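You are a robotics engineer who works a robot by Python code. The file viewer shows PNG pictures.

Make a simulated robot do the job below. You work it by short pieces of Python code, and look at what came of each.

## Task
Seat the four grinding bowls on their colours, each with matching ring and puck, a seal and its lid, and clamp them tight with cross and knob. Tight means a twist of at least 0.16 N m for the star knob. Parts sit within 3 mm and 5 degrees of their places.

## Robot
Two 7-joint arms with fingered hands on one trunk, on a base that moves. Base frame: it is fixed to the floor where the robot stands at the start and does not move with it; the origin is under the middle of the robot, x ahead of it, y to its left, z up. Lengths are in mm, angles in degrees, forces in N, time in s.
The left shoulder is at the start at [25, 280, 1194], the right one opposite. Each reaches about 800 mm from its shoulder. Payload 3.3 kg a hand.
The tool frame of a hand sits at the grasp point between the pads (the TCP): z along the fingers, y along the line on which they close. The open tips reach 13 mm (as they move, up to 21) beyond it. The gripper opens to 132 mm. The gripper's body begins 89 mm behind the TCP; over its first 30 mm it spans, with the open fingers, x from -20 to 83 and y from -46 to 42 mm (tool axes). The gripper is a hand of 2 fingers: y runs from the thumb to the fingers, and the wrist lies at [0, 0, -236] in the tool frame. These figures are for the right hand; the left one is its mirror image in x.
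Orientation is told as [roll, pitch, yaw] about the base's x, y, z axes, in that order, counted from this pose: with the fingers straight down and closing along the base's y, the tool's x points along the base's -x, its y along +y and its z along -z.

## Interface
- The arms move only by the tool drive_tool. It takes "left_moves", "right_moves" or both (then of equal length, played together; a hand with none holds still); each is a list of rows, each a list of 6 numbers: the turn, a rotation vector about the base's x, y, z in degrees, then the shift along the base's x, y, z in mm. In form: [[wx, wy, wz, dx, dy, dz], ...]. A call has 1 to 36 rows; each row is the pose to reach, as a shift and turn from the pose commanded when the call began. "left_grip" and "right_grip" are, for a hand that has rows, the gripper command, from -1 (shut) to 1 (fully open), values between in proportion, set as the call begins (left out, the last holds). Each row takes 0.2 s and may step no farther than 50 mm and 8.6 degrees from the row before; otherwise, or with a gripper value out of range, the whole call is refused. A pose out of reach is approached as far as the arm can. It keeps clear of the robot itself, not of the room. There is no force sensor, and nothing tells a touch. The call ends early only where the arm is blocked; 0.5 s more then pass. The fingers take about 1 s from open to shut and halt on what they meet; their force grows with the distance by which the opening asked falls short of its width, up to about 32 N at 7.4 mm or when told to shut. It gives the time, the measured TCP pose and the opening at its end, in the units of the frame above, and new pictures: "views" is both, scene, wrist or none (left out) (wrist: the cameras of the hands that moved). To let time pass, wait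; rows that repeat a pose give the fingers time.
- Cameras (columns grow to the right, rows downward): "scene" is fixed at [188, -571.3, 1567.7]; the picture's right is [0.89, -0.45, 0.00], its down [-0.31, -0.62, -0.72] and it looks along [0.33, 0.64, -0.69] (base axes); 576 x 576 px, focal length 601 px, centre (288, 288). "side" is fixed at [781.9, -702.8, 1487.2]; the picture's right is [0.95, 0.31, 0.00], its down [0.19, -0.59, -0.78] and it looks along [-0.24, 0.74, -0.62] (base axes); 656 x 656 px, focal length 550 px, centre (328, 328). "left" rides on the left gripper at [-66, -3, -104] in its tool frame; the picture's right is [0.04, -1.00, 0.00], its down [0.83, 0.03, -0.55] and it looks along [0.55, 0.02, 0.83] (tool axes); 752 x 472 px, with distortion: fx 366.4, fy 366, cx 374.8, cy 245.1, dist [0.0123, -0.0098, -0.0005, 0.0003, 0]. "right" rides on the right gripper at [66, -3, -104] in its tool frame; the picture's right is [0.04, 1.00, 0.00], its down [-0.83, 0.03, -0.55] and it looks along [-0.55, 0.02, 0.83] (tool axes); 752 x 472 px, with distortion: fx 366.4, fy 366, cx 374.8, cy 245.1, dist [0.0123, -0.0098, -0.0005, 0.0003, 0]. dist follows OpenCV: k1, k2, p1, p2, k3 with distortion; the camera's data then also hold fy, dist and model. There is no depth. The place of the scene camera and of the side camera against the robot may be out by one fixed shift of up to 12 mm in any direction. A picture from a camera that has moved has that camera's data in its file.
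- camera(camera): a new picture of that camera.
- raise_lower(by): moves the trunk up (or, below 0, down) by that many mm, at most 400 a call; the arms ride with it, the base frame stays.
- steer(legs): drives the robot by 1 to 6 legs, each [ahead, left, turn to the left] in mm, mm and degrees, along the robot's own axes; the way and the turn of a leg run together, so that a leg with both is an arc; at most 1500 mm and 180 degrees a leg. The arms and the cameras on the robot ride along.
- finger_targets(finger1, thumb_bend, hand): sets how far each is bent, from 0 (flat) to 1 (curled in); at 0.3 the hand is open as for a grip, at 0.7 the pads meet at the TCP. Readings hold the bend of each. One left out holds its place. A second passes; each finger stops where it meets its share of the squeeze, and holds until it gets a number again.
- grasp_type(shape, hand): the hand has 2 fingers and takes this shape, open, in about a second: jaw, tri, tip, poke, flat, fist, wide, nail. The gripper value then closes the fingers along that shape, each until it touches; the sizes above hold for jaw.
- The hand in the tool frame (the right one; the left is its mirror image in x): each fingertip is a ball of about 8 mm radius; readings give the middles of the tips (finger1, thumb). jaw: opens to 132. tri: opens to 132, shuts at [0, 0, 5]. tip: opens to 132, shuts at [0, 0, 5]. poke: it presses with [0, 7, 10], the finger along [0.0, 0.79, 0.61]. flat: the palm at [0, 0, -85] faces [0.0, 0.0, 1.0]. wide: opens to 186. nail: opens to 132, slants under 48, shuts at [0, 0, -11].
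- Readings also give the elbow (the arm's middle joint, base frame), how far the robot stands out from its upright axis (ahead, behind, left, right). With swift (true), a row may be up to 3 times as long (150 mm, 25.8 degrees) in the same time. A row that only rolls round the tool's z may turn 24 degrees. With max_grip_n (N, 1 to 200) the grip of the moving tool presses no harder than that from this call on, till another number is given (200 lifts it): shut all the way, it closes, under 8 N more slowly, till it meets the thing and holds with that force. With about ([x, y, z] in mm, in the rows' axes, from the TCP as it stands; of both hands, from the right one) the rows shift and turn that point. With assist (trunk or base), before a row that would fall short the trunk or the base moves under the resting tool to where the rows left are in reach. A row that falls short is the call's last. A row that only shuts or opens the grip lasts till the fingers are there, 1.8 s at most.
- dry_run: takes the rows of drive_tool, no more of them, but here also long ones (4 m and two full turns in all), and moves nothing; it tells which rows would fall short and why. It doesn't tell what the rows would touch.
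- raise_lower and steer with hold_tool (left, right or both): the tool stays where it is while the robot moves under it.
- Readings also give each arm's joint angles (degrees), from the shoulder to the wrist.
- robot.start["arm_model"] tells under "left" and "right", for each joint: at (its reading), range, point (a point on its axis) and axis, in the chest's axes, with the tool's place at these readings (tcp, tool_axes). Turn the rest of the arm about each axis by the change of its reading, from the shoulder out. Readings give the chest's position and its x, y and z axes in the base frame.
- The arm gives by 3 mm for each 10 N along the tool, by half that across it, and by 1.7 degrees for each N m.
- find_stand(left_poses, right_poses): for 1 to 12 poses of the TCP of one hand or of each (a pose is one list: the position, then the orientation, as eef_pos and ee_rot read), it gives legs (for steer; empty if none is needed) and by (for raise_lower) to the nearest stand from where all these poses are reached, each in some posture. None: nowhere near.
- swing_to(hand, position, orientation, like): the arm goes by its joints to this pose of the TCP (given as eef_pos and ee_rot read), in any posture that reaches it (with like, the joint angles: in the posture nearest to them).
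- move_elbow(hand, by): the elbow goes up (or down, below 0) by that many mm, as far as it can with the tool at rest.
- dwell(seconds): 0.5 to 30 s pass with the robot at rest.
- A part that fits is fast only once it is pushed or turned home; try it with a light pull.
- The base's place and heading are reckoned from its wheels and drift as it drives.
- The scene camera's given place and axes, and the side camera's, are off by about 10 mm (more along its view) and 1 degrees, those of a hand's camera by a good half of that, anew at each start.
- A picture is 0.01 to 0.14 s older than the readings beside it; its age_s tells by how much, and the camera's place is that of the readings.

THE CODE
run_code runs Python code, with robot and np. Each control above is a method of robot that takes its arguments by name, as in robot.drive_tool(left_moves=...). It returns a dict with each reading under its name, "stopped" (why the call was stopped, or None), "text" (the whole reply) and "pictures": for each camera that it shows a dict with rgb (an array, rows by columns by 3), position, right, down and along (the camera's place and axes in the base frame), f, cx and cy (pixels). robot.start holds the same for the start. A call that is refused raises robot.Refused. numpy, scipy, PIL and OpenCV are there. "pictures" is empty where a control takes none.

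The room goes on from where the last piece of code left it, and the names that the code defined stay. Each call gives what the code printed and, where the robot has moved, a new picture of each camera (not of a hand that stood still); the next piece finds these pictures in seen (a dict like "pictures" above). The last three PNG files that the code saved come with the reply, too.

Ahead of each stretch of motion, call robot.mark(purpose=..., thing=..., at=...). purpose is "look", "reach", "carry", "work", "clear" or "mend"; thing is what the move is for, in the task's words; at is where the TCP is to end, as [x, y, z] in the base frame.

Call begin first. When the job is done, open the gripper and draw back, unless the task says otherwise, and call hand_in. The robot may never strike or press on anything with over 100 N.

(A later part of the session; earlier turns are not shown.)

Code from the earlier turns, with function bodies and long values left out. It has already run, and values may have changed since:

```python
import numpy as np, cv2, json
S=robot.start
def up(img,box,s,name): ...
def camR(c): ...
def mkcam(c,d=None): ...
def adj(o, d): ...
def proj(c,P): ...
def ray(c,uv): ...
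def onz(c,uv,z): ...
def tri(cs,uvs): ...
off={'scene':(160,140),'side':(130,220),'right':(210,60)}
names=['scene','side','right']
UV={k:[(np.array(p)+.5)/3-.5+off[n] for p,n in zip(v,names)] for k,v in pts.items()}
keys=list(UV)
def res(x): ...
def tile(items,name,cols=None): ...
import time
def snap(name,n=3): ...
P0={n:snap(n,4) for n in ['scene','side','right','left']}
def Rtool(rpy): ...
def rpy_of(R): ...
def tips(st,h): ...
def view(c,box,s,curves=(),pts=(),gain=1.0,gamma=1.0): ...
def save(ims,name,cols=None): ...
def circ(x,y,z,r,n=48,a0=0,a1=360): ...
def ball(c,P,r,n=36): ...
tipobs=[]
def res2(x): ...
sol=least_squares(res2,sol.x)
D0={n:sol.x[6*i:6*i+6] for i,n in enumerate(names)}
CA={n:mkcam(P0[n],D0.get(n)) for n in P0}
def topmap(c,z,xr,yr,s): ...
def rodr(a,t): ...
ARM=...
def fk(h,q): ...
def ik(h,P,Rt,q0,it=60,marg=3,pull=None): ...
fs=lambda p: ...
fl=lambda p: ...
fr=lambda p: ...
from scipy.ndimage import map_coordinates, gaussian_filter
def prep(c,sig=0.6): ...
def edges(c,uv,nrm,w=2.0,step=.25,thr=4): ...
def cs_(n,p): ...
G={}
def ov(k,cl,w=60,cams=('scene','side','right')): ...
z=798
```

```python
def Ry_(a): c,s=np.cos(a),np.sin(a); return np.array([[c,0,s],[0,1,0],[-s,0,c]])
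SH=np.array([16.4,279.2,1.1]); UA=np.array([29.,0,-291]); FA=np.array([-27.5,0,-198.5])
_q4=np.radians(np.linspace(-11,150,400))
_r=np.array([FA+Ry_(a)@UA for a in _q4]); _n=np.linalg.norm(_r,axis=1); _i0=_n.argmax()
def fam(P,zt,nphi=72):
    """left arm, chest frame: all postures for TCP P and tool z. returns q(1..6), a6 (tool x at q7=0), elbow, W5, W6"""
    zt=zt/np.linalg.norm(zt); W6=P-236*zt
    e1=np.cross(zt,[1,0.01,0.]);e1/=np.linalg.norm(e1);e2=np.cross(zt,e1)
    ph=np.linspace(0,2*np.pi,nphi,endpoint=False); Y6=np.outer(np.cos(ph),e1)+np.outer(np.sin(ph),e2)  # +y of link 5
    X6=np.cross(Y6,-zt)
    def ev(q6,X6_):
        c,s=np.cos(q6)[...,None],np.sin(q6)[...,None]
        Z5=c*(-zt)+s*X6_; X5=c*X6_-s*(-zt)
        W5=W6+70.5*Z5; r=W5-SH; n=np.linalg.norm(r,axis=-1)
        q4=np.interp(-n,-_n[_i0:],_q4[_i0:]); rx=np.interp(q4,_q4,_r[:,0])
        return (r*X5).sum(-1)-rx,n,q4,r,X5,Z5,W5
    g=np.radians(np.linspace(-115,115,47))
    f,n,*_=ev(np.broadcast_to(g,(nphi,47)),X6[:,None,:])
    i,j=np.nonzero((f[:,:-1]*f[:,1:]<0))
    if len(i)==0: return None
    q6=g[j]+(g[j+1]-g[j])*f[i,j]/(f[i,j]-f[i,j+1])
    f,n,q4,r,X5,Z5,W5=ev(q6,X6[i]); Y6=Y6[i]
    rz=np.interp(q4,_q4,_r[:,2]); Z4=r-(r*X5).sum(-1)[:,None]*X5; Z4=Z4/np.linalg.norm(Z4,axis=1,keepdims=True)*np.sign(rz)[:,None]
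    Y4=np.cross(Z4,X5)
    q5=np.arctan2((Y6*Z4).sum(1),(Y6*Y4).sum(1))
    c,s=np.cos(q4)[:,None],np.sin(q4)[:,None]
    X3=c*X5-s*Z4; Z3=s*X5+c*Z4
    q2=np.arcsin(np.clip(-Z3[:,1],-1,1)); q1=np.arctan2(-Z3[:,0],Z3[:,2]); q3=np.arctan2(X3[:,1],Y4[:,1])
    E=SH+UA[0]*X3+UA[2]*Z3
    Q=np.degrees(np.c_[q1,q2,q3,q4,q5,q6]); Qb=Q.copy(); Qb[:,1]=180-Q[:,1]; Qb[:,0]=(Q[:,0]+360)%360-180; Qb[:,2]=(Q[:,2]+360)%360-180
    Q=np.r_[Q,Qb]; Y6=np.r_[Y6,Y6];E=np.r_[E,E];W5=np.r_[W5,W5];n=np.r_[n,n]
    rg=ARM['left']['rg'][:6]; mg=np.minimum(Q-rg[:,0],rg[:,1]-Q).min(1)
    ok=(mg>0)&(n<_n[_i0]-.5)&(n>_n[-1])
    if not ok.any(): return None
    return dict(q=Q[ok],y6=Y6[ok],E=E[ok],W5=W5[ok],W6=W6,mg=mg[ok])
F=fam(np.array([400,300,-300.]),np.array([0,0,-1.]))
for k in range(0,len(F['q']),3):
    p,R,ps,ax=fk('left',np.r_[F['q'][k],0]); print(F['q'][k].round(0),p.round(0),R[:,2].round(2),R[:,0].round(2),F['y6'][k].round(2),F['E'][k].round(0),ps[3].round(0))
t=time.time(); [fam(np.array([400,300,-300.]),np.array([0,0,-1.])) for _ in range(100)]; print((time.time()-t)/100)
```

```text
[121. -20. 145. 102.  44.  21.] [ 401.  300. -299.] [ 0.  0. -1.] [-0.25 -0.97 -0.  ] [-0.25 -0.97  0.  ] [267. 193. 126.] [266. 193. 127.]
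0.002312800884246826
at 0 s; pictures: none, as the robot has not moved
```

```python
_PH=np.radians(np.arange(0,363,4.)); _G6=np.radians(np.linspace(-115,115,58))
def fam(P,zt):
    zt=zt/np.linalg.norm(zt); W6=P-236*zt
    if np.linalg.norm(W6-SH)>565: return None
    e1=np.cross(zt,[1,0.01,0.]);e1/=np.linalg.norm(e1);e2=np.cross(zt,e1); e3=-zt
    B=np.array([e1,e2,e3]); w=B@(W6-SH)
    # in basis B: Y6=(c,s,0); X6=Y6 x e3
    sg=np.dot(np.cross(e1,e2),e3)
    def f_(ph,q6):
        wx=sg*(w[0]*np.sin(ph)-w[1]*np.cos(ph)); c,s=np.cos(q6),np.sin(q6)
        n=np.sqrt(w@w+70.5**2+2*70.5*(c*w[2]+s*wx))
        q4=np.interp(-n,-_n[_i0:],_q4[_i0:])
        return c*wx-s*w[2]-np.interp(q4,_q4,_r[:,0]),n,q4
    f,_,_=f_(_PH[:,None],_G6[None,:])
    i,j=np.nonzero(f[:,:-1]*f[:,1:]<0); ph=_PH[i]; q6=_G6[j]+(_G6[1]-_G6[0])*f[i,j]/(f[i,j]-f[i,j+1])
    i,j=np.nonzero(f[:-1]*f[1:]<0); ph=np.r_[ph,_PH[i]+(_PH[1]-_PH[0])*f[i,j]/(f[i,j]-f[i+1,j])]; q6=np.r_[q6,_G6[j]]
    if len(ph)==0: return None
    _,n,q4=f_(ph,q6)
    Y6=np.outer(np.cos(ph),e1)+np.outer(np.sin(ph),e2); X6=np.cross(Y6,e3)
    c,s=np.cos(q6)[:,None],np.sin(q6)[:,None]; Z5=c*e3+s*X6; X5=c*X6-s*e3; W5=W6+70.5*Z5; r=W5-SH
    rz=np.interp(q4,_q4,_r[:,2]); Z4=r-(r*X5).sum(-1)[:,None]*X5; Z4=Z4/np.linalg.norm(Z4,axis=1,keepdims=True)*np.sign(rz)[:,None]
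    Y4=np.cross(Z4,X5); q5=np.arctan2((Y6*Z4).sum(1),(Y6*Y4).sum(1))
    c,s=np.cos(q4)[:,None],np.sin(q4)[:,None]; X3=c*X5-s*Z4; Z3=s*X5+c*Z4
    q2=np.arcsin(np.clip(-Z3[:,1],-1,1)); q1=np.arctan2(-Z3[:,0],Z3[:,2]); q3=np.arctan2(X3[:,1],Y4[:,1])
    E=SH+UA[0]*X3+UA[2]*Z3
    Q=np.degrees(np.c_[q1,q2,q3,q4,q5,q6]); Qb=Q.copy(); Qb[:,1]=180-Q[:,1]; Qb[:,0]=(Q[:,0]+360)%360-180; Qb[:,2]=(Q[:,2]+360)%360-180
    Q=np.r_[Q,Qb]; Y6=np.r_[Y6,Y6];E=np.r_[E,E];W5=np.r_[W5,W5];n=np.r_[n,n]
    rg=ARM['left']['rg'][:6]; mg=np.minimum(Q-rg[:,0],rg[:,1]-Q).min(1)
    ok=(mg>0)&(n<_n[_i0]-.5)&(n>_n[-1])
    if not ok.any(): return None
    return dict(q=Q[ok],y6=Y6[ok],E=E[ok],W5=W5[ok],W6=W6,mg=mg[ok])
for P in [(400,300,-300.),(400,300,-420.),(250,100,-350.),(250,100,-480.),(100,380,-500.),(100,700,-380)]:
    F=fam(np.array(P),np.array([0,0,-1.])); print(P)
    if F is None: continue
    o=np.argsort(F['q'][:,2])
    for k in o[::max(1,len(o)//7)]:
        p,R,ps,ax=fk('left',np.r_[F['q'][k],0]); print('  ',F['q'][k].round(0),(p-P).round(0),F['E'][k].round(0),F['mg'][k].round(0))
t=time.time(); [fam(np.array([400,300,-300.]),np.array([0,0,-1.])) for _ in range(100)]; print((time.time()-t)/100)
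```

```text
(400, 300, -300.0)
   [ 118.   30. -138.  100.  -54.   18.] [1. 1. 1.] [256. 410. 106.] 9.0
   [ 118.   31. -138.  100.  -54.   18.] [1. 1. 1.] [256. 411. 105.] 9.0
   [ 112.   35. -126.   99.  -64.   14.] [1. 1. 1.] [257. 426.  80.] 20.0
   [ 112.   35. -125.   99.  -65.   14.] [1. 1. 1.] [257. 427.  78.] 19.0
   [ 105.   38. -114.   97.  -74.   10.] [1. 1. 1.] [258. 436.  54.] 10.0
   [ 103.   38. -111.   96.  -76.    9.] [1. 1. 1.] [258. 438.  48.] 8.0
   [  99.   39. -103.   95.  -82.    6.] [1. 1. 1.] [258. 441.  32.] 2.0
   [120. -22. 142. 101.  46.  20.] [ 1. -0.  1.] [267. 189. 121.] 1.0
(400, 300, -420.0)
   [ 102.   24. -146.   91.  -39.   10.] [2. 1. 2.] [287. 385.  33.] 1.0
   [  94.   31. -129.   88.  -53.    5.] [1. 1. 1.] [278. 410.   3.] 18.0
   [  84.   36. -108.   85.  -67.   -3.] [1. 2. 1.] [266. 427. -36.] 17.0
   [ 71.  37. -85.  81. -81. -14.] [1. 2. 0.] [254. 430. -79.] 3.0
   [  21.    7.   -9.   92.   24. -114.] [ 1.  1. -0.] [ 146.  310. -259.] 1.0
   [  20.   -0.    5.   93.   -5. -113.] [ 1.  0. -0.] [ 142.  282. -263.] 2.0
   [  23.   -7.   19.   91.  -33. -114.] [ 1. -0. -0.] [ 153.  255. -256.] 1.0
(250, 100, -350.0)
   [ 121.  -12. -139.  123.  -29.    2.] [2. 0. 1.] [268. 201. 129.] 8.0
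   [ 119.  -10. -137.  123.  -33.    2.] [2. 0. 0.] [273. 210. 122.] 10.0
   [ 110.   -2. -126.  122.  -49.    0.] [2. 0. 0.] [294. 245.  86.] 21.0
   [ 103.    3. -117.  121.  -61.   -2.] [2. 1. 0.] [304. 266.  52.] 23.0
   [  96.    5. -108.  120.  -72.   -4.] [2. 1. 0.] [308. 280.  20.] 12.0
   [  90.    7. -102.  120.  -80.   -6.] [ 2.  1. -0.] [309. 286.  -6.] 4.0
(250, 100, -480.0)
   [  92.  -11. -144.  104.  -36.  -10.] [2. 1. 1.] [299. 207. -12.] 3.0
   [  78.    3. -121.  101.  -61.  -18.] [2. 1. 0.] [298. 268. -76.] 23.0
   [  64.    9. -101.   98.  -79.  -28.] [ 2.  1. -0.] [ 275.  295. -134.] 5.0
   [  17.    8.  -69.  101.   64. -111.] [ 2.  1. -1.] [ 111.  293. -275.] 4.0
   [   7.    6.  -54.  105.   34. -107.] [ 1.  1. -1.] [  71.  285. -286.] 8.0
   [  -1.   -1.  -36.  106.   -4. -106.] [ 1.  0. -1.] [  36.  258. -290.] 9.0
   [  -4.   -9.  -21.  104.  -36. -107.] [ 1.  0. -1.] [  24.  223. -286.] 8.0
   [  -3.  -20.   -5.  100.  -69. -112.] [ 1. -0. -0.] [  29.  175. -272.] 3.0
(100, 380, -500.0)
   [  68.   72. -141.  128.  -25.  -42.] [ 1.  1. -0.] [109. 550. -60.] 6.0
   [ -8.  75. -48. 127. -48. -45.] [ 1.  0. -0.] [ 21. 554. -99.] 17.0
   [-30.  64. -17. 127. -62. -46.] [ 1.  1. -0.] [ -26.  537. -130.] 17.0
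   [-34.  10.   0. 126.  78. -98.] [ 1.  1. -0.] [-119.  329. -253.] 6.0
   [-34.  45.   5. 126. -84. -50.] [ 0.  1. -0.] [ -74.  487. -184.] 0.0
   [-33.  -6.  17. 127.  47. -96.] [ 1.  1. -0.] [-120.  256. -257.] 17.0
   [-32. -13.  25. 128.  33. -95.] [ 1.  0. -0.] [-111.  226. -256.] 10.0
   [ 53. -15. 117. 126.  84. -50.] [ 2. -0. -1.] [ 237.  228. -184.] 0.0
   [ 67.  -3. 138. 127.  62. -46.] [ 2. -0. -0.] [ 278.  285. -130.] 9.0
(100, 700, -380)
   [ 117.  109. -120.   68.  -82.   -6.] [-0.  0. -0.] [-41. 562. -44.] 2.0
   [  71.  105. -101.   76.  -62.   12.] [-0.  1.  1.] [-30. 568.  11.] 22.0
   [  8. 108. -70.  83. -30.  24.] [0. 1. 1.] [ 17. 564.  66.] 39.0
   [-59. 122. -62.  82.  37.  23.] [2. 1. 1.] [137. 540.  57.] 7.0
   [-66.  71.  60.  69. -81.  -5.] [-0.  1.  0.] [-41. 563. -41.] 0.0
   [ 96.  53. 113.  75.  64.  10.] [2. 0. 0.] [171. 527.   5.] 20.0
   [157.  66. 118.  84.  -3.  27.] [1. 1. 1.] [ 65. 556.  82.] 13.0
   [137.  62. 119.  84.  18.  26.] [2. 1. 1.] [105. 548.  76.] 28.0
0.0018804669380187988
at 0 s; pictures: none, as the robot has not moved
```

```python
TH=np.radians(-10.6)
def Rz_(a): c,s=np.cos(a),np.sin(a); return np.array([[c,-s,0],[s,c,0],[0,0,1]])
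RT=Rz_(TH)   # table axes in base frame
G['cross']=np.array([805.5,-107.1,808]); G['post']=np.array([453.2,-105,906])
GT={k:RT.T@v for k,v in G.items()}
print({k:v.round(0).tolist()[:2] for k,v in GT.items()})
def chest_of(st):
    u,v,th,dz=st; Rb=Rz_(np.radians(th)); return np.array([u,v,0])+Rb@np.array([11.7,0,1193.5+dz]), Rb@Ry_(0.029)
def boxd(P,lo,hi): return np.linalg.norm(np.maximum(np.maximum(lo-P,P-hi),0),axis=-1)
def feas(st,P,zt,mg=5):
    c,Rc=chest_of(st); Pc=Rc.T@(P-c); zc=Rc.T@zt
    for s,r in [(100,60),(170,55),(236,55)]:
        if boxd(Pc-s*zc,np.array([-110,-200,-245]),np.array([105,200,300]))<r: return None
        if (P-s*zt)[1]>562-r-10: return None
    F=fam(Pc,zc)
    if F is None: return None
    E=F['E']@Rc.T+c; W5=F['W5']@Rc.T+c
    ok=(F['mg']>mg)&(E[:,1]<562-70)&(W5[:,1]<562-60)&(E[:,2]>960)&(F['q'][:,2]<-40)&(F['q'][:,3]>12)
    if not ok.any(): return None
    return {k:(v[ok] if k!='W6' else v) for k,v in F.items()}
def mintilt(st,P):
    c,Rc=chest_of(st); sh=c+Rc@SH; az0=np.arctan2(*(P-sh)[[1,0]])
    for t in [0,10,20,30,45]:
        for da in ([0] if t==0 else [0,-45,45]):
            az=az0+np.radians(da); tt=np.radians(t); zt=np.array([np.sin(tt)*np.cos(az),np.sin(tt)*np.sin(az),-np.cos(tt)])
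            if feas(st,P,zt) and feas(st,P+[0,0,50],zt): return t
    return 99
keysI=['bowl_w','bowl_k','bowl_s','bowl_a','ring_s','ring_w','puck_a','puck_w','lid_k','lid_a','lid_s','lid_w','seal1','seal2','seal3','seal4','knob','cross','seat_a','seat_k','seat_s','seat_w']
print(' '*22,' '.join(k.replace('_','')[:2]+k[-1] for k in keysI))
t=time.time()
for st2 in [(85,40,-45),(130,70,-45),(160,90,-45),(110,20,-30),(150,80,-30),(100,100,-60),(150,120,-60),(200,190,0),(175,150,-15)]:
    for dz in [-80,30,140]:
        st=st2+(dz,)
        r=[mintilt(st,np.r_[GT[k][:2],850 if k.startswith('seat') else 812]) for k in keysI]
        print(f'{str(st):22}',' '.join(f'{x:3d}' for x in r))
print(time.time()-t)
```

```text
{'bowl_w': [392.0, 182.0], 'bowl_s': [883.0, 211.0], 'bowl_a': [877.0, 442.0], 'bowl_k': [391.0, 283.0], 'ring_s': [505.0, 172.0], 'ring_a': [595.0, 164.0], 'ring_k': [601.0, 281.0], 'ring_w': [617.0, 395.0], 'puck_w': [668.0, 290.0], 'puck_s': [670.0, 161.0], 'puck_k': [680.0, 228.0], 'puck_a': [454.0, 477.0], 'lid_w': [667.0, 32.0], 'lid_s': [503.0, 275.0], 'lid_a': [507.0, 387.0], 'lid_k': [405.0, 395.0], 'seal1': [660.0, -96.0], 'seal2': [779.0, -102.0], 'seal3': [749.0, 382.0], 'seal4': [752.0, 483.0], 'knob': [775.0, 270.0], 'seat_a': [403.0, 42.0], 'seat_s': [527.0, 41.0], 'seat_w': [527.0, -83.0], 'seat_k': [402.0, -82.0], 'cross': [811.0, 43.0], 'post': [465.0, -20.0]}
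                       bow bok bos boa ris riw pua puw lik lia lis liw se1 se2 se3 se4 knb crs sea sek ses sew
(85, 40, -45, -80)      99  99  20  30  99   0   0  10  99  99  99   0   0  20   0   0  10  10  99   0  99   0
(85, 40, -45, 30)       99  99  20  30  99   0   0   0  99   0  99   0   0  20   0  10   0  10  99   0   0   0
(85, 40, -45, 140)      20  30  30  99   0   0  10   0   0   0   0   0  10  30   0  10   0  20   0   0   0   0
(130, 70, -45, -80)     99  99  10  10  99   0  99  10  99  99  99   0   0  10   0   0  20   0  99   0   0   0
(130, 70, -45, 30)      99  99  10  20  99   0   0   0  99  99  99   0   0  20   0   0   0  10  99   0   0   0
(130, 70, -45, 140)     30  45  20  30   0   0   0   0  10  10  10   0  10  30   0   0   0  10   0   0   0   0
(160, 90, -45, -80)     99  99  10   0  99   0  99  10  99  99  99   0   0  10   0   0  20   0  99   0   0   0
(160, 90, -45, 30)      99  99  10  10  99   0  99  10  99  99  99   0   0  10   0   0   0   0  99   0   0   0
(160, 90, -45, 140)     20  45  10  20   0  10   0   0  20   0   0   0   0  20   0   0   0  10   0   0   0   0
(110, 20, -30, -80)     99  99  20  30  99  10  10  30  99   0  99   0  10  20  10  10   0  20  99   0   0   0
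(110, 20, -30, 30)      99  99  30  30   0  10   0   0  99   0  99   0  10  30   0  10   0  20  99   0   0   0
(110, 20, -30, 140)      0  10  99  99   0   0  30   0  20   0   0   0  20  99  10  20  10  30   0   0   0   0
(150, 80, -30, -80)     99  99  20  20  99  99  99   0  99  99  99   0  10  30  30  99   0  10   0   0   0   0
(150, 80, -30, 30)      99  99  20  20   0  99  99   0  99  99  99   0  10  30   0   0   0  20   0   0   0   0
(150, 80, -30, 140)     10  99  30  30   0  10  30   0  30  10   0   0  20  99   0   0   0  30   0   0   0   0
(100, 100, -60, -80)    99  99  10  10  99   0  99   0  99  99  99   0   0  10   0   0   0   0  99   0  99   0
(100, 100, -60, 30)     99  99  10  10  99   0   0   0  99   0  99   0   0  10   0   0   0   0  99   0  99   0
(100, 100, -60, 140)    30  20  20  30   0   0  10   0   0   0   0   0   0  20   0   0   0  10   0   0   0   0
(150, 120, -60, -80)    99  99   0   0  99  99  99   0  99  99  99   0   0   0   0   0   0   0  99   0  99   0
(150, 120, -60, 30)     99  99   0   0  99   0  99   0  99  99  99   0   0   0   0   0   0   0  99   0  99   0
(150, 120, -60, 140)    30  20   0  10  10   0   0   0   0   0  30   0   0  10   0   0   0   0   0   0   0   0
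(200, 190, 0, -80)      10  99  45  30   0  20  99   0  99  99   0  45  99  99  10  30  20  99  30  99  30  99
(200, 190, 0, 30)       10   0  99  99   0  20  99   0  99  10   0  45  99  99  10  10  20  99  30  99  30  99
(200, 190, 0, 140)       0   0  99  99   0  10  99  10  45  20   0  99  99  99  20  30  45  99  20  99  30  99
(175, 150, -15, -80)    99  99  30  20   0  30  99   0  99  99  99  10  45  99   0  30  10  30  10  30   0  30
(175, 150, -15, 30)      0  99  45  30   0  20  99   0  99  99   0  20  45  99   0  30  10  45  10  30   0  30
(175, 150, -15, 140)     0   0  99  99   0  20  99   0  99  10   0  20  99  99  10  10  20  99   0  30  10  30
5.467898607254028
at 0 s; pictures: none, as the robot has not moved
```

```python
print(' '*22,' '.join(k.replace('_','')[:2]+k[-1] for k in keysI))
for st2 in [(70,60,-45),(100,100,-45),(130,135,-45),(70,60,-55),(100,100,-55),(130,135,-55),(70,60,-65),(100,100,-65),(130,135,-65),(100,100,-75),(130,135,-75)]:
    for dz in [90,160,230]:
        st=st2+(dz,)
        r=[mintilt(st,np.r_[GT[k][:2],850 if k.startswith('seat') else 812]) for k in keysI]
        print(f'{str(st):22}',' '.join(f'{x:3d}' for x in r))
```

```text
bow bok bos boa ris riw pua puw lik lia lis liw se1 se2 se3 se4 knb crs sea sek ses sew
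(70, 60, -45, 90)       45  99  30  45   0   0   0   0   0   0   0   0  10  30   0  10   0  20   0   0   0   0
(70, 60, -45, 160)       0   0  99  99   0  10   0   0   0   0   0   0  20  99  10  20  10  30   0   0   0   0
(70, 60, -45, 230)       0   0  99  99   0   0   0   0   0   0   0  10  30  99  20  99  30  99   0   0   0   0
(100, 100, -45, 90)     99  99  20  30   0   0   0   0  99   0  99   0  10  30   0   0   0  20   0   0   0   0
(100, 100, -45, 160)     0   0  45  45   0  10   0   0  10   0   0   0  20  99   0  10   0  30   0   0   0   0
(100, 100, -45, 230)     0   0  99  99   0   0   0   0   0   0   0  10  45  99  10  20  20  99   0   0   0   0
(130, 135, -45, 90)     99  99  20  20  10  10  99   0  99  99  99   0  10  30   0  20   0  20   0   0   0   0
(130, 135, -45, 160)    10   0  30  30   0  10  20   0  10  10   0   0  20  99   0   0   0  20   0   0   0   0
(130, 135, -45, 230)     0   0  99  99   0   0   0   0   0   0   0  10  99  99   0  10  10  99   0   0   0  10
(70, 60, -55, 90)       99  99  20  45  45   0   0   0  10   0   0   0   0  20   0  10   0  10  99   0   0   0
(70, 60, -55, 160)       0   0  45  99   0   0   0  10  10   0   0   0   0  30  10  20   0  20   0   0   0   0
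(70, 60, -55, 230)       0   0  99  99   0   0   0   0   0   0   0   0  20  99  20  99  20  99   0   0   0   0
(100, 100, -55, 90)     45  99  10  20  45   0  10   0  45   0  99   0   0  20   0   0   0  10  45   0   0   0
(100, 100, -55, 160)     0   0  20  45   0   0  10  10   0   0  10   0  10  30   0  10   0  20   0   0   0   0
(100, 100, -55, 230)     0   0  99  99   0   0   0   0   0   0   0   0  20  99  10  20  10  45   0   0   0   0
(130, 135, -55, 90)     45  99  10  10  45   0  45  10  45  99  99   0   0  20   0   0   0  10   0   0   0   0
(130, 135, -55, 160)    10  10  20  20   0   0   0   0   0   0   0   0  10  30   0   0   0  10   0   0   0   0
(130, 135, -55, 230)     0   0  99  99   0   0   0   0   0   0   0   0  20  99   0  10   0  30   0   0   0   0
(70, 60, -65, 90)       99  99  20  45  99   0   0   0  10   0   0   0   0  10   0  10   0   0  99   0  99   0
(70, 60, -65, 160)       0   0  30  99  10   0   0   0   0  10   0   0   0  20  10  20   0  10  45   0   0   0
(70, 60, -65, 230)       0   0  99  99   0   0   0   0   0   0   0   0   0  99  20  99  10  30   0   0   0   0
(100, 100, -65, 90)     99  45  10  20  99   0   0   0   0  10  99   0   0  10   0   0   0   0  99   0  99   0
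(100, 100, -65, 160)    10   0  20  45   0   0   0   0   0  10  10   0   0  20   0  10   0  10   0   0   0   0
(100, 100, -65, 230)     0   0  99  99   0   0   0   0   0   0   0   0  10  45  10  20   0  20   0   0   0   0
(130, 135, -65, 90)     45  45   0  10  45   0   0   0  45  30  99   0   0  10   0   0   0   0  99   0  99   0
(130, 135, -65, 160)    10   0  10  20   0   0   0   0   0   0   0   0   0  20   0   0  10   0   0   0   0   0
(130, 135, -65, 230)     0   0  30  99   0   0   0   0   0   0   0   0  10  45   0  10   0  20   0   0   0   0
(100, 100, -75, 90)     45  45  10  20  99   0   0   0  10  10  99  10   0   0   0   0   0   0  99  99  99   0
(100, 100, -75, 160)    10   0  20  45  10   0   0   0   0   0   0   0   0  10   0  10   0   0  30   0   0   0
(100, 100, -75, 230)     0   0  99  99   0   0   0   0   0   0   0   0   0  20  10  45   0  10   0   0   0   0
(130, 135, -75, 90)     45  45  10  10  99   0  10   0  10   0  45   0   0   0   0   0   0   0  99   0  99   0
(130, 135, -75, 160)    10   0  10  20   0   0   0   0   0   0   0   0   0  10   0   0   0   0  30   0   0   0
(130, 135, -75, 230)     0   0  20  99   0   0   0   0   0   0   0   0   0  20   0  20   0  10   0   0   0   0
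at 0 s; pictures: none, as the robot has not moved
```

```python
def mintilt2(st,P,up=65,mg=10):
    c,Rc=chest_of(st); sh=c+Rc@SH; az0=np.arctan2(*(P-sh)[[1,0]])
    for t in [0,5,10,15,20,25,30,40]:
        for da in ([0] if t==0 else [0,-45,45,90,-90]):
            az=az0+np.radians(da); tt=np.radians(t); zt=np.array([np.sin(tt)*np.cos(az),np.sin(tt)*np.sin(az),-np.cos(tt)])
            if feas(st,P,zt,mg) and feas(st,P+[0,0,up],zt,mg): return t
    return 99
def zof(k): return {'bowl':824,'seat':862,'ring':818,'puck':818,'lid_':815,'seal':803,'knob':804,'cros':803,'post':890}[k[:4]]
keysJ=keysI+['post']
print(' '*22,' '.join(k.replace('_','')[:2]+k[-1] for k in keysJ))
for st2 in [(130,135,-60),(130,135,-65),(130,135,-70),(120,150,-70),(145,155,-62),(145,155,-70),(130,170,-70),(130,170,-78)]:
    for dz in [150,180,210]:
        st=st2+(dz,)
        r=[mintilt2(st,np.r_[GT[k][:2],zof(k)]) for k in keysJ]
        print(f'{str(st):22}',' '.join(f'{x:3d}' for x in r))
```

```text
bow bok bos boa ris riw pua puw lik lia lis liw se1 se2 se3 se4 knb crs sea sek ses sew pot
(130, 135, -60, 150)    30  40   5  15  15   5   0   0   0   0  15   0   0  20   0   0   0   5   0   0   0   0   0
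(130, 135, -60, 180)    15  20  10  20   0   0   0   0   0   5   0   0   5  25   5   0   0  10   0   0   0   0   0
(130, 135, -60, 210)     0   0  20  30   0   0   0   0   0   0   0   0  10  99   0   5   0  15   0   0   0   0   0
(130, 135, -65, 150)    30  40   5  15  15   0   0   5   0   5  15   0   0  15   0   0   0   0  15   0   0   0   0
(130, 135, -65, 180)    20  20  10  20   0   0   0   0   0   0   0   0   0  20   0   0   0   5   0   0   0   0   0
(130, 135, -65, 210)     0   0  15  30   0   0   0   5   0   0   0   0   5  30   0   5   0  10   0   0   0   0   0
(130, 135, -70, 150)    30  40   0  15  30   0   0   0   0   0  15   0   0  10   0   0   0   0  25   0   5   0   0
(130, 135, -70, 180)    20  15   5  20   0   0   0   0   0   0   0   0   0  15   0   0   0   0  15   0   0   0   0
(130, 135, -70, 210)     0   0  10  30   0   0   0   0   0   0   0   0   0  20   0  10   0   5   0   0   0   0   0
(120, 150, -70, 150)    30  40   5  15  15   0   0   0   5   5  15   0   0  15   0   0   0   0  20   0   0   0   0
(120, 150, -70, 180)    20  15  10  20   0   0   0   0   0   5   5   0   0  20   0   0   5   5  10   0   0   0   0
(120, 150, -70, 210)     0   0  15  30   0   5   0   0   0   0   0   0   0  25   0   5   0  10   0   0   0   0   0
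(145, 155, -62, 150)    25  30   5  10  15   5   5   0  15   0  20   0   0  20   0   0   0   5   0   0   0   0   0
(145, 155, -62, 180)    15  20   5  15   0   0   5   0   0   0   0   0   5  25   0   0   0   5   0   0   0   0   0
(145, 155, -62, 210)     5   0  10  20   0   0   5   0   0   0   0   0  10  40   0   0   0  15   0   0   0   0   0
(145, 155, -70, 150)    30  40   0  10  20   0   0   0   0   0  20   0   0  10   0   0   0   0  20   0   5   0   0
(145, 155, -70, 180)    15  15   5  15   0   0   0   0   0   0   5   0   0  15   0   0   0   0   5   0   0   0   0
(145, 155, -70, 210)     5   0  10  20   0   0   0   0   0   0   0   0   0  20   0   0   0   5   0   0   0   0   0
(130, 170, -70, 150)    30  40   0  10  15   5   5  10   5   0  20   0   0  15   0   0   0   0  10   0   5   0   0
(130, 170, -70, 180)    15  20   5  15   0   0   0   0   0   0   0   0   0  20   0   0   5   5   0   0   0   0   0
(130, 170, -70, 210)     0   0  10  25   0   5   0   0   0   0   0   0   5  30   0   0   0  10   0   0   0   0   0
(130, 170, -78, 150)    30  40   0  15  20   5   0   5   5   0  40   0   0   5   0   0   0   0  25   0  10   0  10
(130, 170, -78, 180)    20  15   5  20   0   0   0   0   0   0   0   0   0  10   0   0   0   0  10   0   0   0   0
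(130, 170, -78, 210)     0   0  10  30   0   0   0   0   0   0   0   0   0  20   0   5   0   5   0   0   0   0   0
at 0 s; pictures: none, as the robot has not moved
```

```python
def brief(r,h='left'):
    print('t',r['time'],'stop',r['stopped'],'pos',r[h+'_eef_pos'],'rot',r[h+'_ee_rot'],'gap',r[h+'_finger_gap'],'q',r[h+'_joint angles'],'tips',r[h+'_fingertips'])
robot.mark(purpose='reach',thing='zirconia grinding bowl',at=[418,107,828])
r=robot.raise_lower(by=205); brief(r); print(r['chest position'],r['chest axes'],r['robot x, y, heading'])
x,y,hd=r['robot x, y, heading']
tgt=(RT@[138,148,0])[:2]; th=np.radians(-78.6-hd)
D=(Rz_(np.radians(hd)).T@np.r_[tgt-[x,y],0])[:2]
M=np.array([[np.sin(th),-(1-np.cos(th))],[1-np.cos(th),np.sin(th)]])/th
al=np.linalg.solve(M,D); print(tgt,al,np.degrees(th))
r=robot.steer(legs=[[float(al[0]),float(al[1]),float(np.degrees(th))]]); print(r['text']); ST=r
```

```text
t 3.0 stop None pos [299.9, 175.0, 1324.7] rot [-0.1, 0.1, 0.1] gap 131.8 q [139.5, 23.2, -98.1, 112.3, -83.7, 46.4, -91.5] tips [[0.4, 73.7, 4.9], [0.5, -74.6, 4.9]]
[3.8, 1.6, 1395.9] [[1.0, 0.0, -0.004], [0.0, 1.0, -0.0009], [0.004, 0.0009, 1.0]] [-2.3, 2.6, 0.2]
[162.86987807 120.08914529] [ 58.2222764  211.73719352] -78.8
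time: 6.7
left_eef_pos: [398.8, -143.5, 1324.6]
left_ee_rot: [-0.1, 0.2, -77.8]
left_finger_gap: 131.8
left_shape: jaw
left_bend: [0.3, 0.3]
left_fingertips: [[0.4, 73.7, 4.9], [0.5, -74.6, 4.9]]
left_joint angles: [139.6, 23.1, -98.0, 112.2, -83.7, 46.4, -91.5]
left_elbow: [566.9, -9.0, 1608.2]
right_eef_pos: [189.2, -170.1, 1384.8]
right_ee_rot: [-0.2, 0.1, -77.8]
right_finger_gap: 132.1
right_shape: jaw
right_bend: [0.3, 0.3]
right_fingertips: [[-0.4, 74.0, 5.7], [0.8, -74.1, 4.9]]
right_joint angles: [149.9, -5.3, -99.9, 82.7, -83.8, 60.9, 85.8]
right_elbow: [-21.7, -98.8, 1643.7]
trunk travel left (down, up): [-678.0, 83.0]
robot x, y, heading: [164.7, 114.0, -78.0]
stands out: [392.0, 290.0, 428.0, 335.0]
chest position: [167.7, 109.4, 1395.4]
chest axes: [[0.2105, -0.9776, -0.0045], [0.9776, 0.2106, -0.0014], [0.0023, -0.0041, 1.0]]
at 7 s; pictures: scene, right, left, side
```

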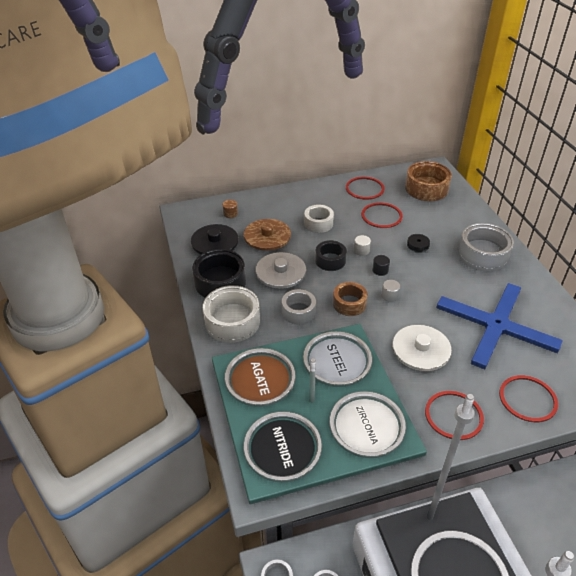

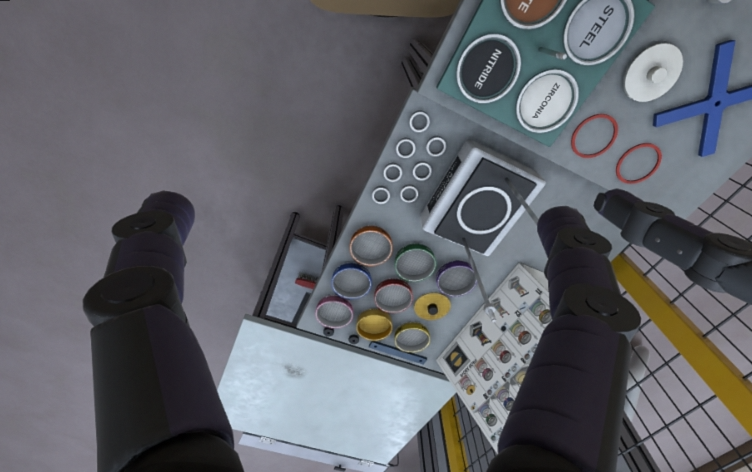

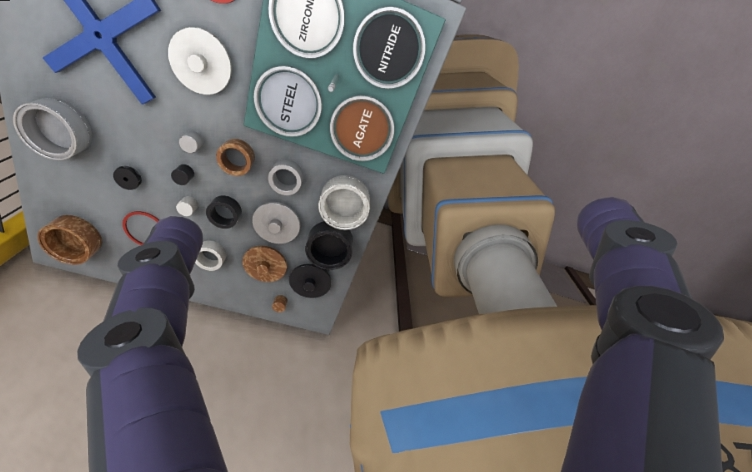

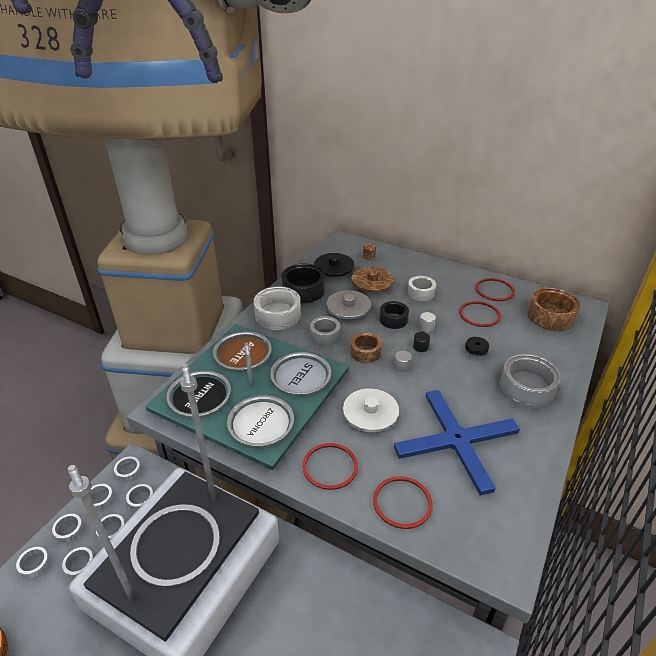

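```python
PAR={};PRI={}
def par(n,v,s): 
    if n not in PAR: PAR[n]=float(v);PRI[n]=(float(v),float(s))
par('zt',798,20)
for n,v in dict(bH=41,bR=46,bL=38,bI=35,rH=27,rR=28,rI=20.5,pH=27,pR=14.5,lH=11,lR=46,lK=27,lr=11,sH=4,sR=42,sI=36.5,tP=14,tD=44.5,tH=20,tR=54,tI=48,kH=17,kr=4).items(): par(n,v,2)
for n in ['scene','side','right','left']:
    for i in range(6):
        par(f'{n}{i}',0,([.7,.7,.7,9,9,18] if n in('scene','side') else [.4,.4,.4,4,4,7])[i])
        if n in D0: PAR[f'{n}{i}']=D0[n][i]
for i,s in enumerate([5,5,.5]): par(f'drift{i}',0,s)
for k,v in G.items(): par(k+'.x',v[0],50);par(k+'.y',v[1],50)
# circles: (list of z params, radius param, side) side: 0 all, +1 far half, -1 near half
CIRC={'bowl':[(['bH'],'bR',0),(['bL'],'bI',0)],'ring':[(['rH'],'rR',0),(['rH'],'rI',0)],'puck':[(['pH'],'pR',0)],
      'lid_':[(['lH'],'lR',0),(['lK'],'lr',0)],'seal':[(['sH'],'sR',1),([],'sR',-1),([],'sI',1),(['sH'],'sI',-1)],
      'seat':[(['tP'],'tD',1),(['tH'],'tR',0)]}
OCC={'bowl':[('bH','bR')],'ring':[('rH','rR')],'puck':[('pH','pR')],'lid_':[('lK','lr')]}
VIEWS={}
def addview(name,cam,pic,st,pre=False,objs=None):
    v=dict(name=name,cam=cam,c0=mkcam(pic),pre=pre,objs=list(objs if objs is not None else [k for k in ONTABLE if k[:4] in CIRC]),obs=[],st={k:x for k,x in st.items() if k!='pictures'},pts=[])
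    prep(v['c0'])
    if cam in('left','right'):
        for i in range(6): par(f'{name}.{i}',0,.06 if i<3 else .3)
    VIEWS[name]=v; return v
ONTABLE=list(G)
def vnames(v):
    ns=[f"{v['cam']}{i}" for i in range(6)]
    if v['cam'] in('left','right'): ns+=[f"{v['name']}.{i}" for i in range(6)]
    if v['pre']: ns+=[f'drift{i}' for i in range(3)]
    return ns
def drift(P,Q=None):
    Q=Q or PAR; return (P-[450,0,0])@Rz_(np.radians(Q['drift2'])).T+[450+Q['drift0'],Q['drift1'],0]
def vcam(v,Q=None):
    Q=Q or PAR
    d=np.array([Q[f"{v['cam']}{i}"] for i in range(6)])
    if v['cam'] in('left','right'): d=d+[Q[f"{v['name']}.{i}"] for i in range(6)]
    c=adj(v['c0'],d)
    if v['pre']: c['p']=drift(c['p'],Q); c['R']=c['R']@Rz_(np.radians(Q['drift2'])).T
    return c
def segdist(p,P,A,B):
    # min distance between rays p->P (n) and sample points on segment AB
    pts=A+np.linspace(0,1,12)[:,None]*(B-A); d=P-p; L=np.linalg.norm(d,axis=1); d=d/L[:,None]
    t=np.clip((pts-p)@d.T,0,L); return np.linalg.norm((pts-p)[:,None]-t[...,None]*d,axis=-1).min(0)
def fingerfree(c,P,st,rad=13):
    ok=np.ones(len(P),bool)
    for h in('left','right'):
        R=Rtool(st[h+'_ee_rot']);p=np.array(st[h+'_eef_pos'])
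        for t in st[h+'_fingertips']:
            t=np.array(t); s=np.sign(t[1]); base=np.array([0,s*28,-88.]); mid=(t+base)/2+[0,s*(8+(74-abs(t[1]))*.33),0]
            for A,B,rr in((t,mid,rad),(mid,base,rad+3)): ok&=segdist(c['p'],P,p+R@A,p+R@B)>rr
        if np.linalg.norm(c['p']-p)>140: ok&=segdist(c['p'],P,p+R@[0,0,-100],p+R@[0,0,-330])>60
    return ok
def zbase(k): return ['zt']+([k+'.z'] if k+'.z' in PAR else [])
def detect(v,w=2.0,n=None):
    c=vcam(v); v['obs']=[]
    for k in v['objs']:
        x,y=PAR[k+'.x'],PAR[k+'.y']
        for zs,rn,side in CIRC[k[:4]]:
            zs=zbase(k)+zs; z=sum(PAR[a] for a in zs); r=PAR[rn]
            dist=np.linalg.norm([x,y,z]-c['p']); nn=int(np.clip(2*np.pi*r*c['f']/dist/3,12,72))
            P=circ(x,y,z,r,nn); rad=(P-[x,y,z])/r
            if ((P-c['p'])@c['along'] if 'along' in c else (P-c['p'])@c['R'][2]).min()<30: continue
            vd=(P-c['p'])[:,:2]; far=(rad[:,:2]*vd).sum(1)/np.linalg.norm(vd,axis=1)
            m=np.ones(nn,bool) if side==0 else far*side>0
            for k2 in v['objs']:
                if k2!=k and k2[:4] in OCC:
                    for hn,r2 in OCC[k2[:4]]:
                        zt2=sum(PAR[a] for a in zbase(k2))+PAR[hn]
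                        if zt2>z+1:
                            for zz in np.linspace(z,zt2,5):
                                X=c['p']+(P-c['p'])*((zz-c['p'][2])/(z-c['p'][2]))
                                m&=np.hypot(X[:,0]-PAR[k2+'.x'],X[:,1]-PAR[k2+'.y'])>PAR[r2]+2
            m&=fingerfree(c,P,v['st'])
            q=(P-c['p'])@c['R'].T; m&=(np.abs(q[:,0]/q[:,2])<1.2)&(np.abs(q[:,1]/q[:,2])<.8)
            if m.sum()<5: continue
            P=P[m];rad=rad[m];uv=proj(c,P); tg=proj(c,P+np.cross([0,0,1],rad)*.1)-uv; tg/=np.linalg.norm(tg,axis=1,keepdims=True); nr=np.c_[tg[:,1],-tg[:,0]]
            sc=np.abs(((proj(c,P+rad*.1)-uv)*nr).sum(1))/.1
            e,ok,g=edges(c,uv,nr,w if dist>260 else w*1.7)
            if ok.sum()<5: continue
            v['obs'].append(dict(k=k,zs=zs,rn=rn,uv=e[ok],d=ray(c,e[ok])@c['R'].T,sc=sc[ok],sig=np.hypot(.5,.3*sc[ok])*np.sqrt(1+15/g[ok])))
def ores(c,o,x,y,z,r):
    d=o['d']@c['R']; X=c['p']+d*((z-c['p'][2])/d[:,2])[:,None]
    return (np.hypot(X[:,0]-x,X[:,1]-y)-r)*o['sc']/o['sig']
def solve(views=None,free=None,it=3):
    views=[VIEWS[a] for a in views] if views else list(VIEWS.values())
    ns=[n for n in PAR if free is None or free(n)]; ix={n:i for i,n in enumerate(ns)}
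    for _ in range(it):
        H=np.diag([1/PRI[n][1]**2 for n in ns]); b=np.array([(PAR[n]-PRI[n][0])/PRI[n][1]**2 for n in ns]); allr={}
        for v in views:
            c=vcam(v); vn=[n for n in vnames(v) if n in ix]; cs=[]
            for n in vn: Q=dict(PAR);Q[n]+=.01;cs.append((vcam(v,Q),Q))
            rr=[]
            for o in v['obs']:
                a=[PAR[o['k']+'.x'],PAR[o['k']+'.y'],sum(PAR[z] for z in o['zs']),PAR[o['rn']]]
                r=ores(c,o,*a); J=[(ores(cc,o,*a)-r)/.01 for cc,_ in cs]; I=[ix[n] for n in vn]
                for j,nl in enumerate([[o['k']+'.x'],[o['k']+'.y'],o['zs'],[o['rn']]]):
                    a2=list(a);a2[j]+=.01;dj=(ores(c,o,*a2)-r)/.01
                    for n in nl:
                        if n in ix: J.append(dj);I.append(ix[n])
                rr.append(r*o['sig'])
                if not I: continue
                J=np.array(J).T; W=1/(1+(r/1.0)**2)*min(1,12/len(r))
                H[np.ix_(I,I)]+=J.T@(J*W[:,None]); b[I]+=J.T@(r*W)
            for P,u,sig,pre in v['pts']:
                f=lambda cc,Q:(proj(cc,drift(P,Q) if pre else P)[0]-u)/sig
                r=f(c,PAR); J=[(f(cc,Q)-r)/.01 for cc,Q in cs]; I=[ix[n] for n in vn]
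                if pre and not v['pre']:
                    for n in['drift0','drift1','drift2']:
                        if n in ix: Q=dict(PAR);Q[n]+=.01;J.append((f(c,Q)-r)/.01);I.append(ix[n])
                if I: J=np.array(J).T; H[np.ix_(I,I)]+=J.T@J;b[I]+=J.T@r
            if rr: rr=np.concatenate(rr); allr[v['name']]=(len(rr),round(float(np.median(np.abs(rr))),2))
        dx=np.linalg.solve(H,-b)
        for n,d in zip(ns,dx): PAR[n]+=d
    global SIG; SIG=dict(zip(ns,np.sqrt(np.diag(np.linalg.inv(H)))))
    return allr
def show(v,s=2,box=None,gamma=.8,model=True):
    c=vcam(v); H,W=c['rgb'].shape[:2]; cv=[]
    for k in v['objs']:
        for zs,rn,side in CIRC[k[:4]]:
            P=circ(PAR[k+'.x'],PAR[k+'.y'],sum(PAR[a] for a in zbase(k)+zs),PAR[rn],32)
            q=(P-c['p'])@c['R'].T
            if (q[:,2]>20).all() and (np.abs(q[:,:2]/q[:,2:]).max()<1.6): cv.append(P)
    return view(c,box or (0,0,W,H),s,cv if model else [],gamma=gamma)
addview('scene0','scene',P0['scene'],S);addview('side0','side',P0['side'],S);addview('right0','right',P0['right'],S,pre=True)
for n,P,u,sig in tipobs: VIEWS[n+'0']['pts'].append((P,u,sig*1.3,True))
addview('L1','left',snap('left'),ST);addview('R1','right',snap('right'),ST)
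save([show(VIEWS['L1'],3,(0,0,470,340)),show(VIEWS['R1'],3,(420,0,752,340))],'a.png')
```

```text
at 7 s; pictures: none, as the robot has not moved
```

View /workdir/runs/start0/a.png

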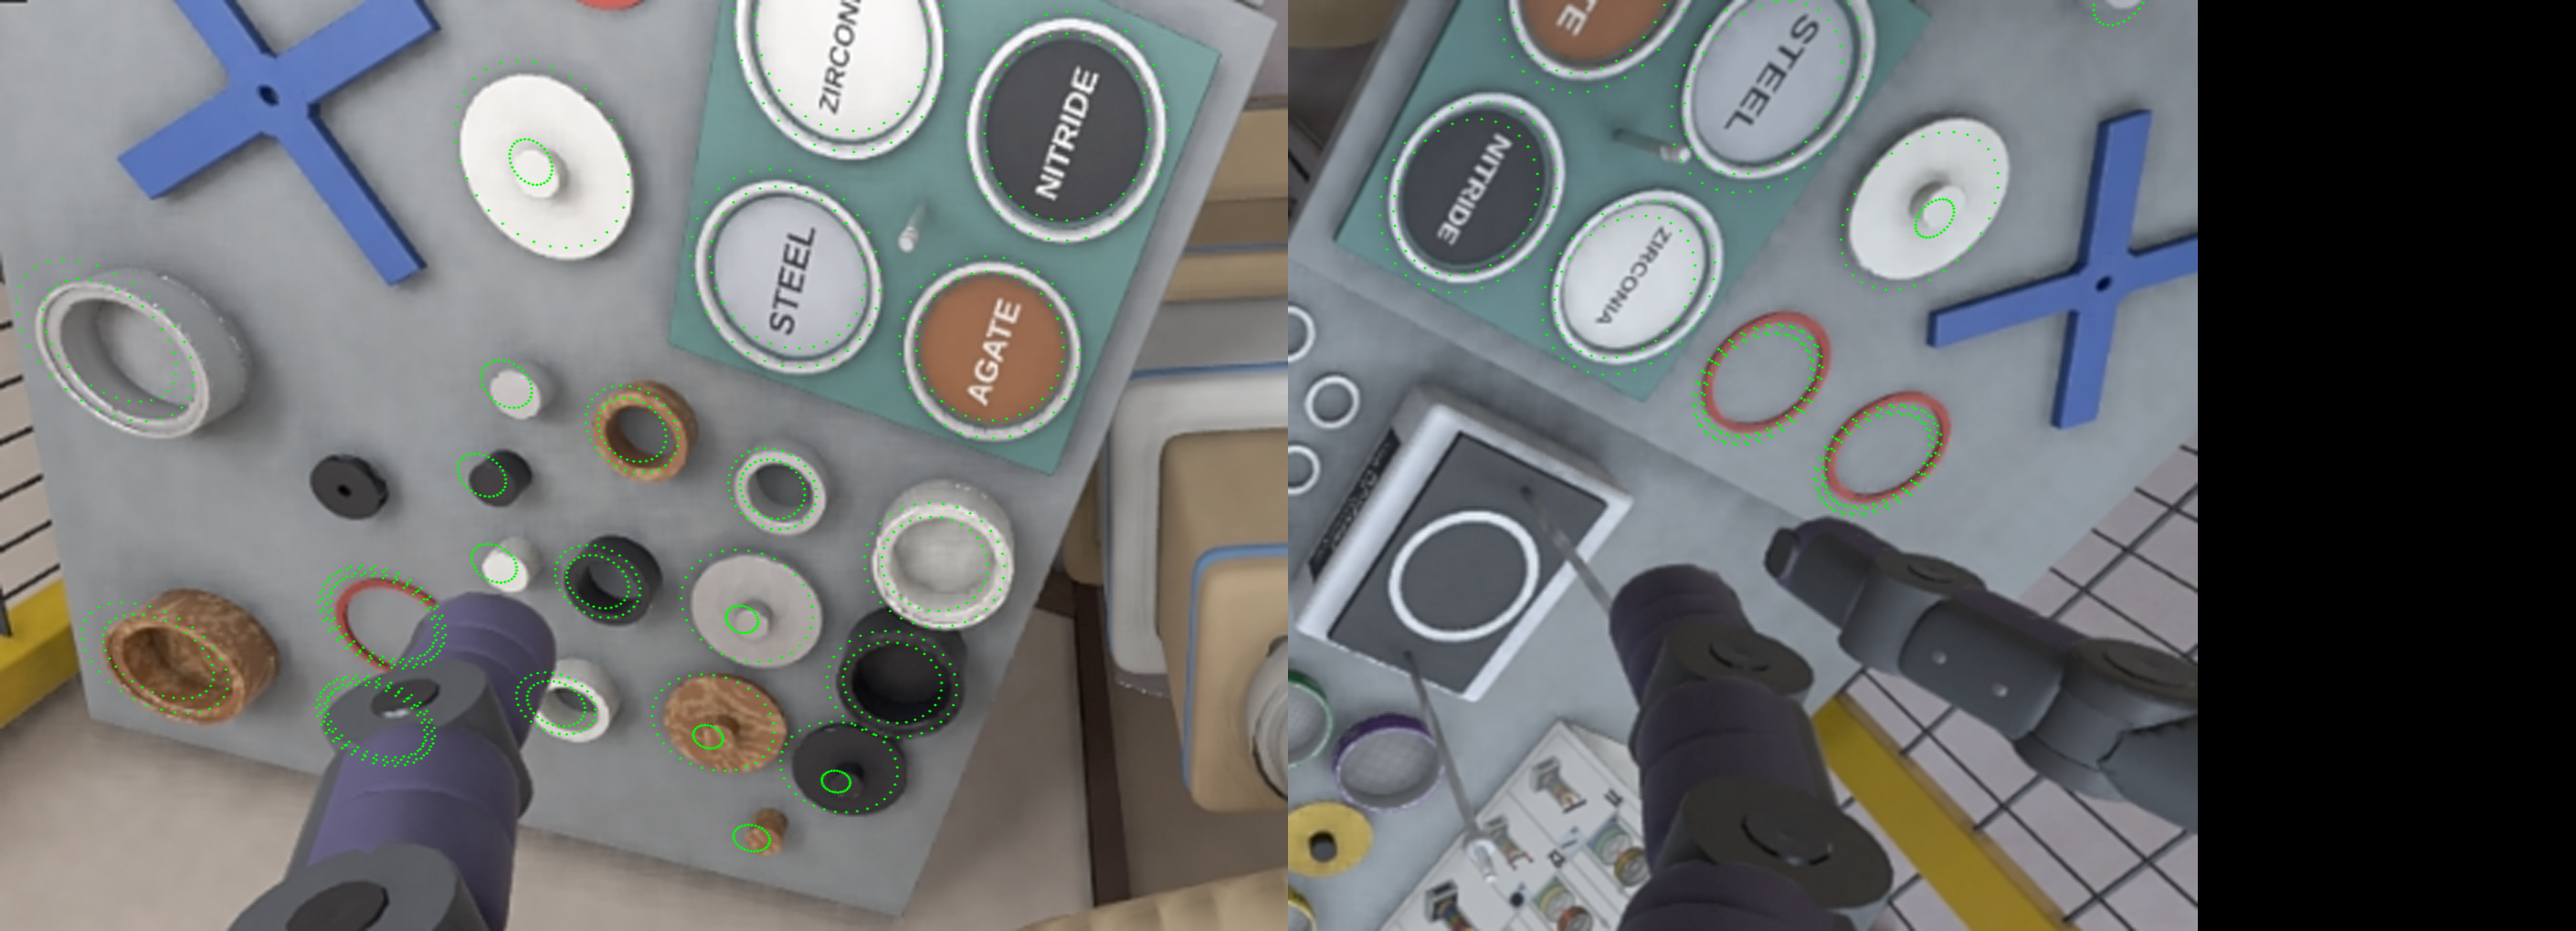

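```python
def ores(c,o,x,y,z,r):
    if o.get('pt'): return (proj(c,np.array([x,y,z]))[0]-o['uv'])/o['sig']
    d=o['d']@c['R']; X=c['p']+d*((z-c['p'][2])/d[:,2])[:,None]
    return (np.hypot(X[:,0]-x,X[:,1]-y)-r)*o['sc']/o['sig']
par('nil',0,1e-3); par('cH',10,3); par('postH',108,4)
for k,v in zip(keys,sol.x[18:].reshape(-1,3)):
    if k in 'ASZN': par(k+'.x',v[0],50);par(k+'.y',v[1],50)
ZS={'bowl':['bH'],'ring':['rH'],'puck':['pH'],'lid_':['lK'],'seat':['tH'],'seal':['sH'],'knob':['kH'],'cros':['cH'],'post':['postH']}
def ptobs(k,uv,sig=.7): return dict(pt=1,k=k,zs=['zt']+ZS.get(k[:4],['tP']),rn='nil',uv=np.array(uv,float),sig=sig)
sL=2576/2820*3
cl={'cross':(268,95),'knob':(344,490),'post':(907,243),'N':(1220,55),'A':(1052,473),'S':(669,342),'lid_w':(533,170),'puck_s':(510,389),'puck_w':(502,568),'ring_s':(779,494),'ring_a':(639,439),'bowl_w':(942,570),'bowl_s':(122,359),'bowl_a':(172,668),'seat_k':(1067,130),'seat_a':(993,352),'seat_s':(788,277),'puck_a':(764,840)}
VIEWS['L1']['clk']=[ptobs(k,(np.array(p)+.5)/sL-.5) for k,p in cl.items()]
cr={'cross':(2103,284),'post':(1682,156),'N':(1336,240),'Z':(1648,397),'lid_w':(1944,208),'seal1':(1766,371),'seal2':(1886,448),'seat_k':(1476,187),'seat_w':(1636,277)}
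VIEWS['R1']['clk']=[ptobs(k,(np.array(p)-[1288,0]+.5)/sL-.5+[420,0]) for k,p in cr.items()]
mp={'A':'A','S':'S','Z':'Z','N':'N','cross':'cross','knob':'knob','ptop':'post','wlid':'lid_w','slid':'lid_s','wp':'puck_w','sp':'puck_s','bp':'puck_k','ap':'puck_a','sring':'ring_s','aring':'ring_a','wbowl':'bowl_w','sbowl':'bowl_s','seal1':'seal1','seal2':'seal2','seal3':'seal3'}
for i,n in enumerate(names): VIEWS[n+'0']['clk']=[ptobs(mp[k],UV[k][i]) for k in mp]
for v in VIEWS.values(): v['obs']=[dict(o,sig=3.) for o in v['clk']]
print(solve(it=4))
for v in VIEWS.values(): v['obs']=list(v['clk'])
print(solve(it=4))
def redetect(v,w=2.0):
    detect(v,w); v['obs']+=[o for o in v.get('clk',[]) if o['k'][:4] not in CIRC]
for w in (2,1.5):
    for v in VIEWS.values(): redetect(v,w)
    print(solve())
def rep(ns): print(' '.join(f'{n}={PAR[n]:.2f}({SIG.get(n,0):.2f})' for n in ns))
DIMS='zt bH bR bL bI rH rR rI pH pR lH lR lK lr sH sR sI tP tD tH tR kH cH postH'.split()
rep(DIMS)
for n in ['scene','side','right','left']: rep([f'{n}{i}' for i in range(6)])
rep([f'drift{i}' for i in range(3)])
def XY(k): return np.array([PAR[k+'.x'],PAR[k+'.y']])
print({k:XY(k).round(1).tolist() for k in G})
T1=np.r_[tips(ST,'left'),tips(ST,'right')]
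PS={n:snap(n) for n in('scene','side')}
ims=[]
for n in ['scene','side','left']:
    c=vcam(VIEWS[n+'0' if n!='left' else 'L1']); c=dict(c,rgb=PS[n]['rgb']) if n!='left' else c
    for i in range(4):
        u=proj(c,T1[i])[0]; w=25 if n!='left' else 50
        if 0<u[0]<c['rgb'].shape[1] and 0<u[1]<c['rgb'].shape[0]:
            u=u.round(); print(n,i,u); ims.append(view(c,(u[0]-w,u[1]-w,u[0]+w,u[1]+w),150/w,[ball(c,T1[i],8)],[T1[i]],gamma=.7))
save(ims,'a.png',4)
```

```text
{'scene0': (40, 0.26), 'side0': (40, 0.34), 'right0': (40, 0.3), 'L1': (36, 0.28), 'R1': (18, 0.47)}
{'scene0': (40, 0.16), 'side0': (40, 0.12), 'right0': (40, 0.27), 'L1': (36, 0.25), 'R1': (18, 0.27)}
{'scene0': (1469, 0.18), 'side0': (1381, 0.2), 'right0': (1031, 0.16), 'L1': (919, 0.17), 'R1': (384, 0.09)}
{'scene0': (1594, 0.15), 'side0': (1462, 0.15), 'right0': (1175, 0.13), 'L1': (1065, 0.13), 'R1': (424, 0.09)}
zt=804.18(1.61) bH=40.62(0.41) bR=45.55(0.21) bL=37.57(0.40) bI=35.33(0.17) rH=26.02(0.36) rR=28.69(0.15) rI=20.60(0.13) pH=25.77(0.42) pR=14.62(0.13) lH=11.24(0.36) lR=45.64(0.20) lK=26.40(0.40) lr=11.30(0.15) sH=1.99(0.36) sR=41.66(0.20) sI=35.31(0.17) tP=14.45(0.40) tD=43.52(0.21) tH=20.80(0.36) tR=52.45(0.20) kH=17.04(1.18) cH=10.94(1.06) postH=105.75(1.09)
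scene0=0.39(0.06) scene1=-0.39(0.13) scene2=0.18(0.12) scene3=-3.71(1.81) scene4=7.80(1.14) scene5=35.43(1.97)
side0=-0.09(0.06) side1=-0.02(0.14) side2=-0.30(0.11) side3=5.91(2.81) side4=2.31(1.48) side5=10.66(2.87)
right0=-0.48(0.08) right1=0.16(0.11) right2=0.13(0.13) right3=1.11(0.74) right4=3.37(0.66) right5=-10.87(0.80)
left0=-0.26(0.11) left1=-0.45(0.13) left2=0.29(0.15) left3=0.52(1.49) left4=0.70(1.43) left5=-0.25(1.27)
drift0=-0.30(1.19) drift1=2.76(1.32) drift2=0.55(0.10)
{'bowl_w': [416.7, 108.5], 'bowl_s': [901.2, 53.3], 'bowl_a': [937.8, 279.4], 'bowl_k': [434.8, 207.7], 'ring_s': [526.0, 79.6], 'ring_a': [612.7, 56.5], 'ring_k': [639.8, 170.1], 'ring_w': [674.7, 279.4], 'puck_w': [706.8, 168.8], 'puck_s': [685.7, 41.4], 'puck_k': [706.9, 104.8], 'puck_a': [531.0, 389.4], 'lid_w': [660.3, -84.9], 'lid_s': [542.8, 181.6], 'lid_a': [565.6, 287.0], 'lid_k': [468.2, 316.9], 'seal1': [630.1, -206.8], 'seal2': [745.9, -233.2], 'seal3': [801.6, 245.2], 'seal4': [826.0, 335.5], 'knob': [807.0, 129.1], 'seat_a': [404.7, -28.3], 'seat_s': [525.8, -50.5], 'seat_w': [503.5, -171.5], 'seat_k': [382.4, -149.3], 'cross': [803.3, -97.9], 'post': [454.0, -100.1]}
scene 0 [356.  67.]
scene 1 [211. 121.]
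scene 2 [107.  57.]
side 0 [216.  74.]
side 1 [84. 70.]
side 2 [21.  5.]
left 0 [171. 236.]
left 1 [599. 220.]
at 7 s; pictures: a.png
```

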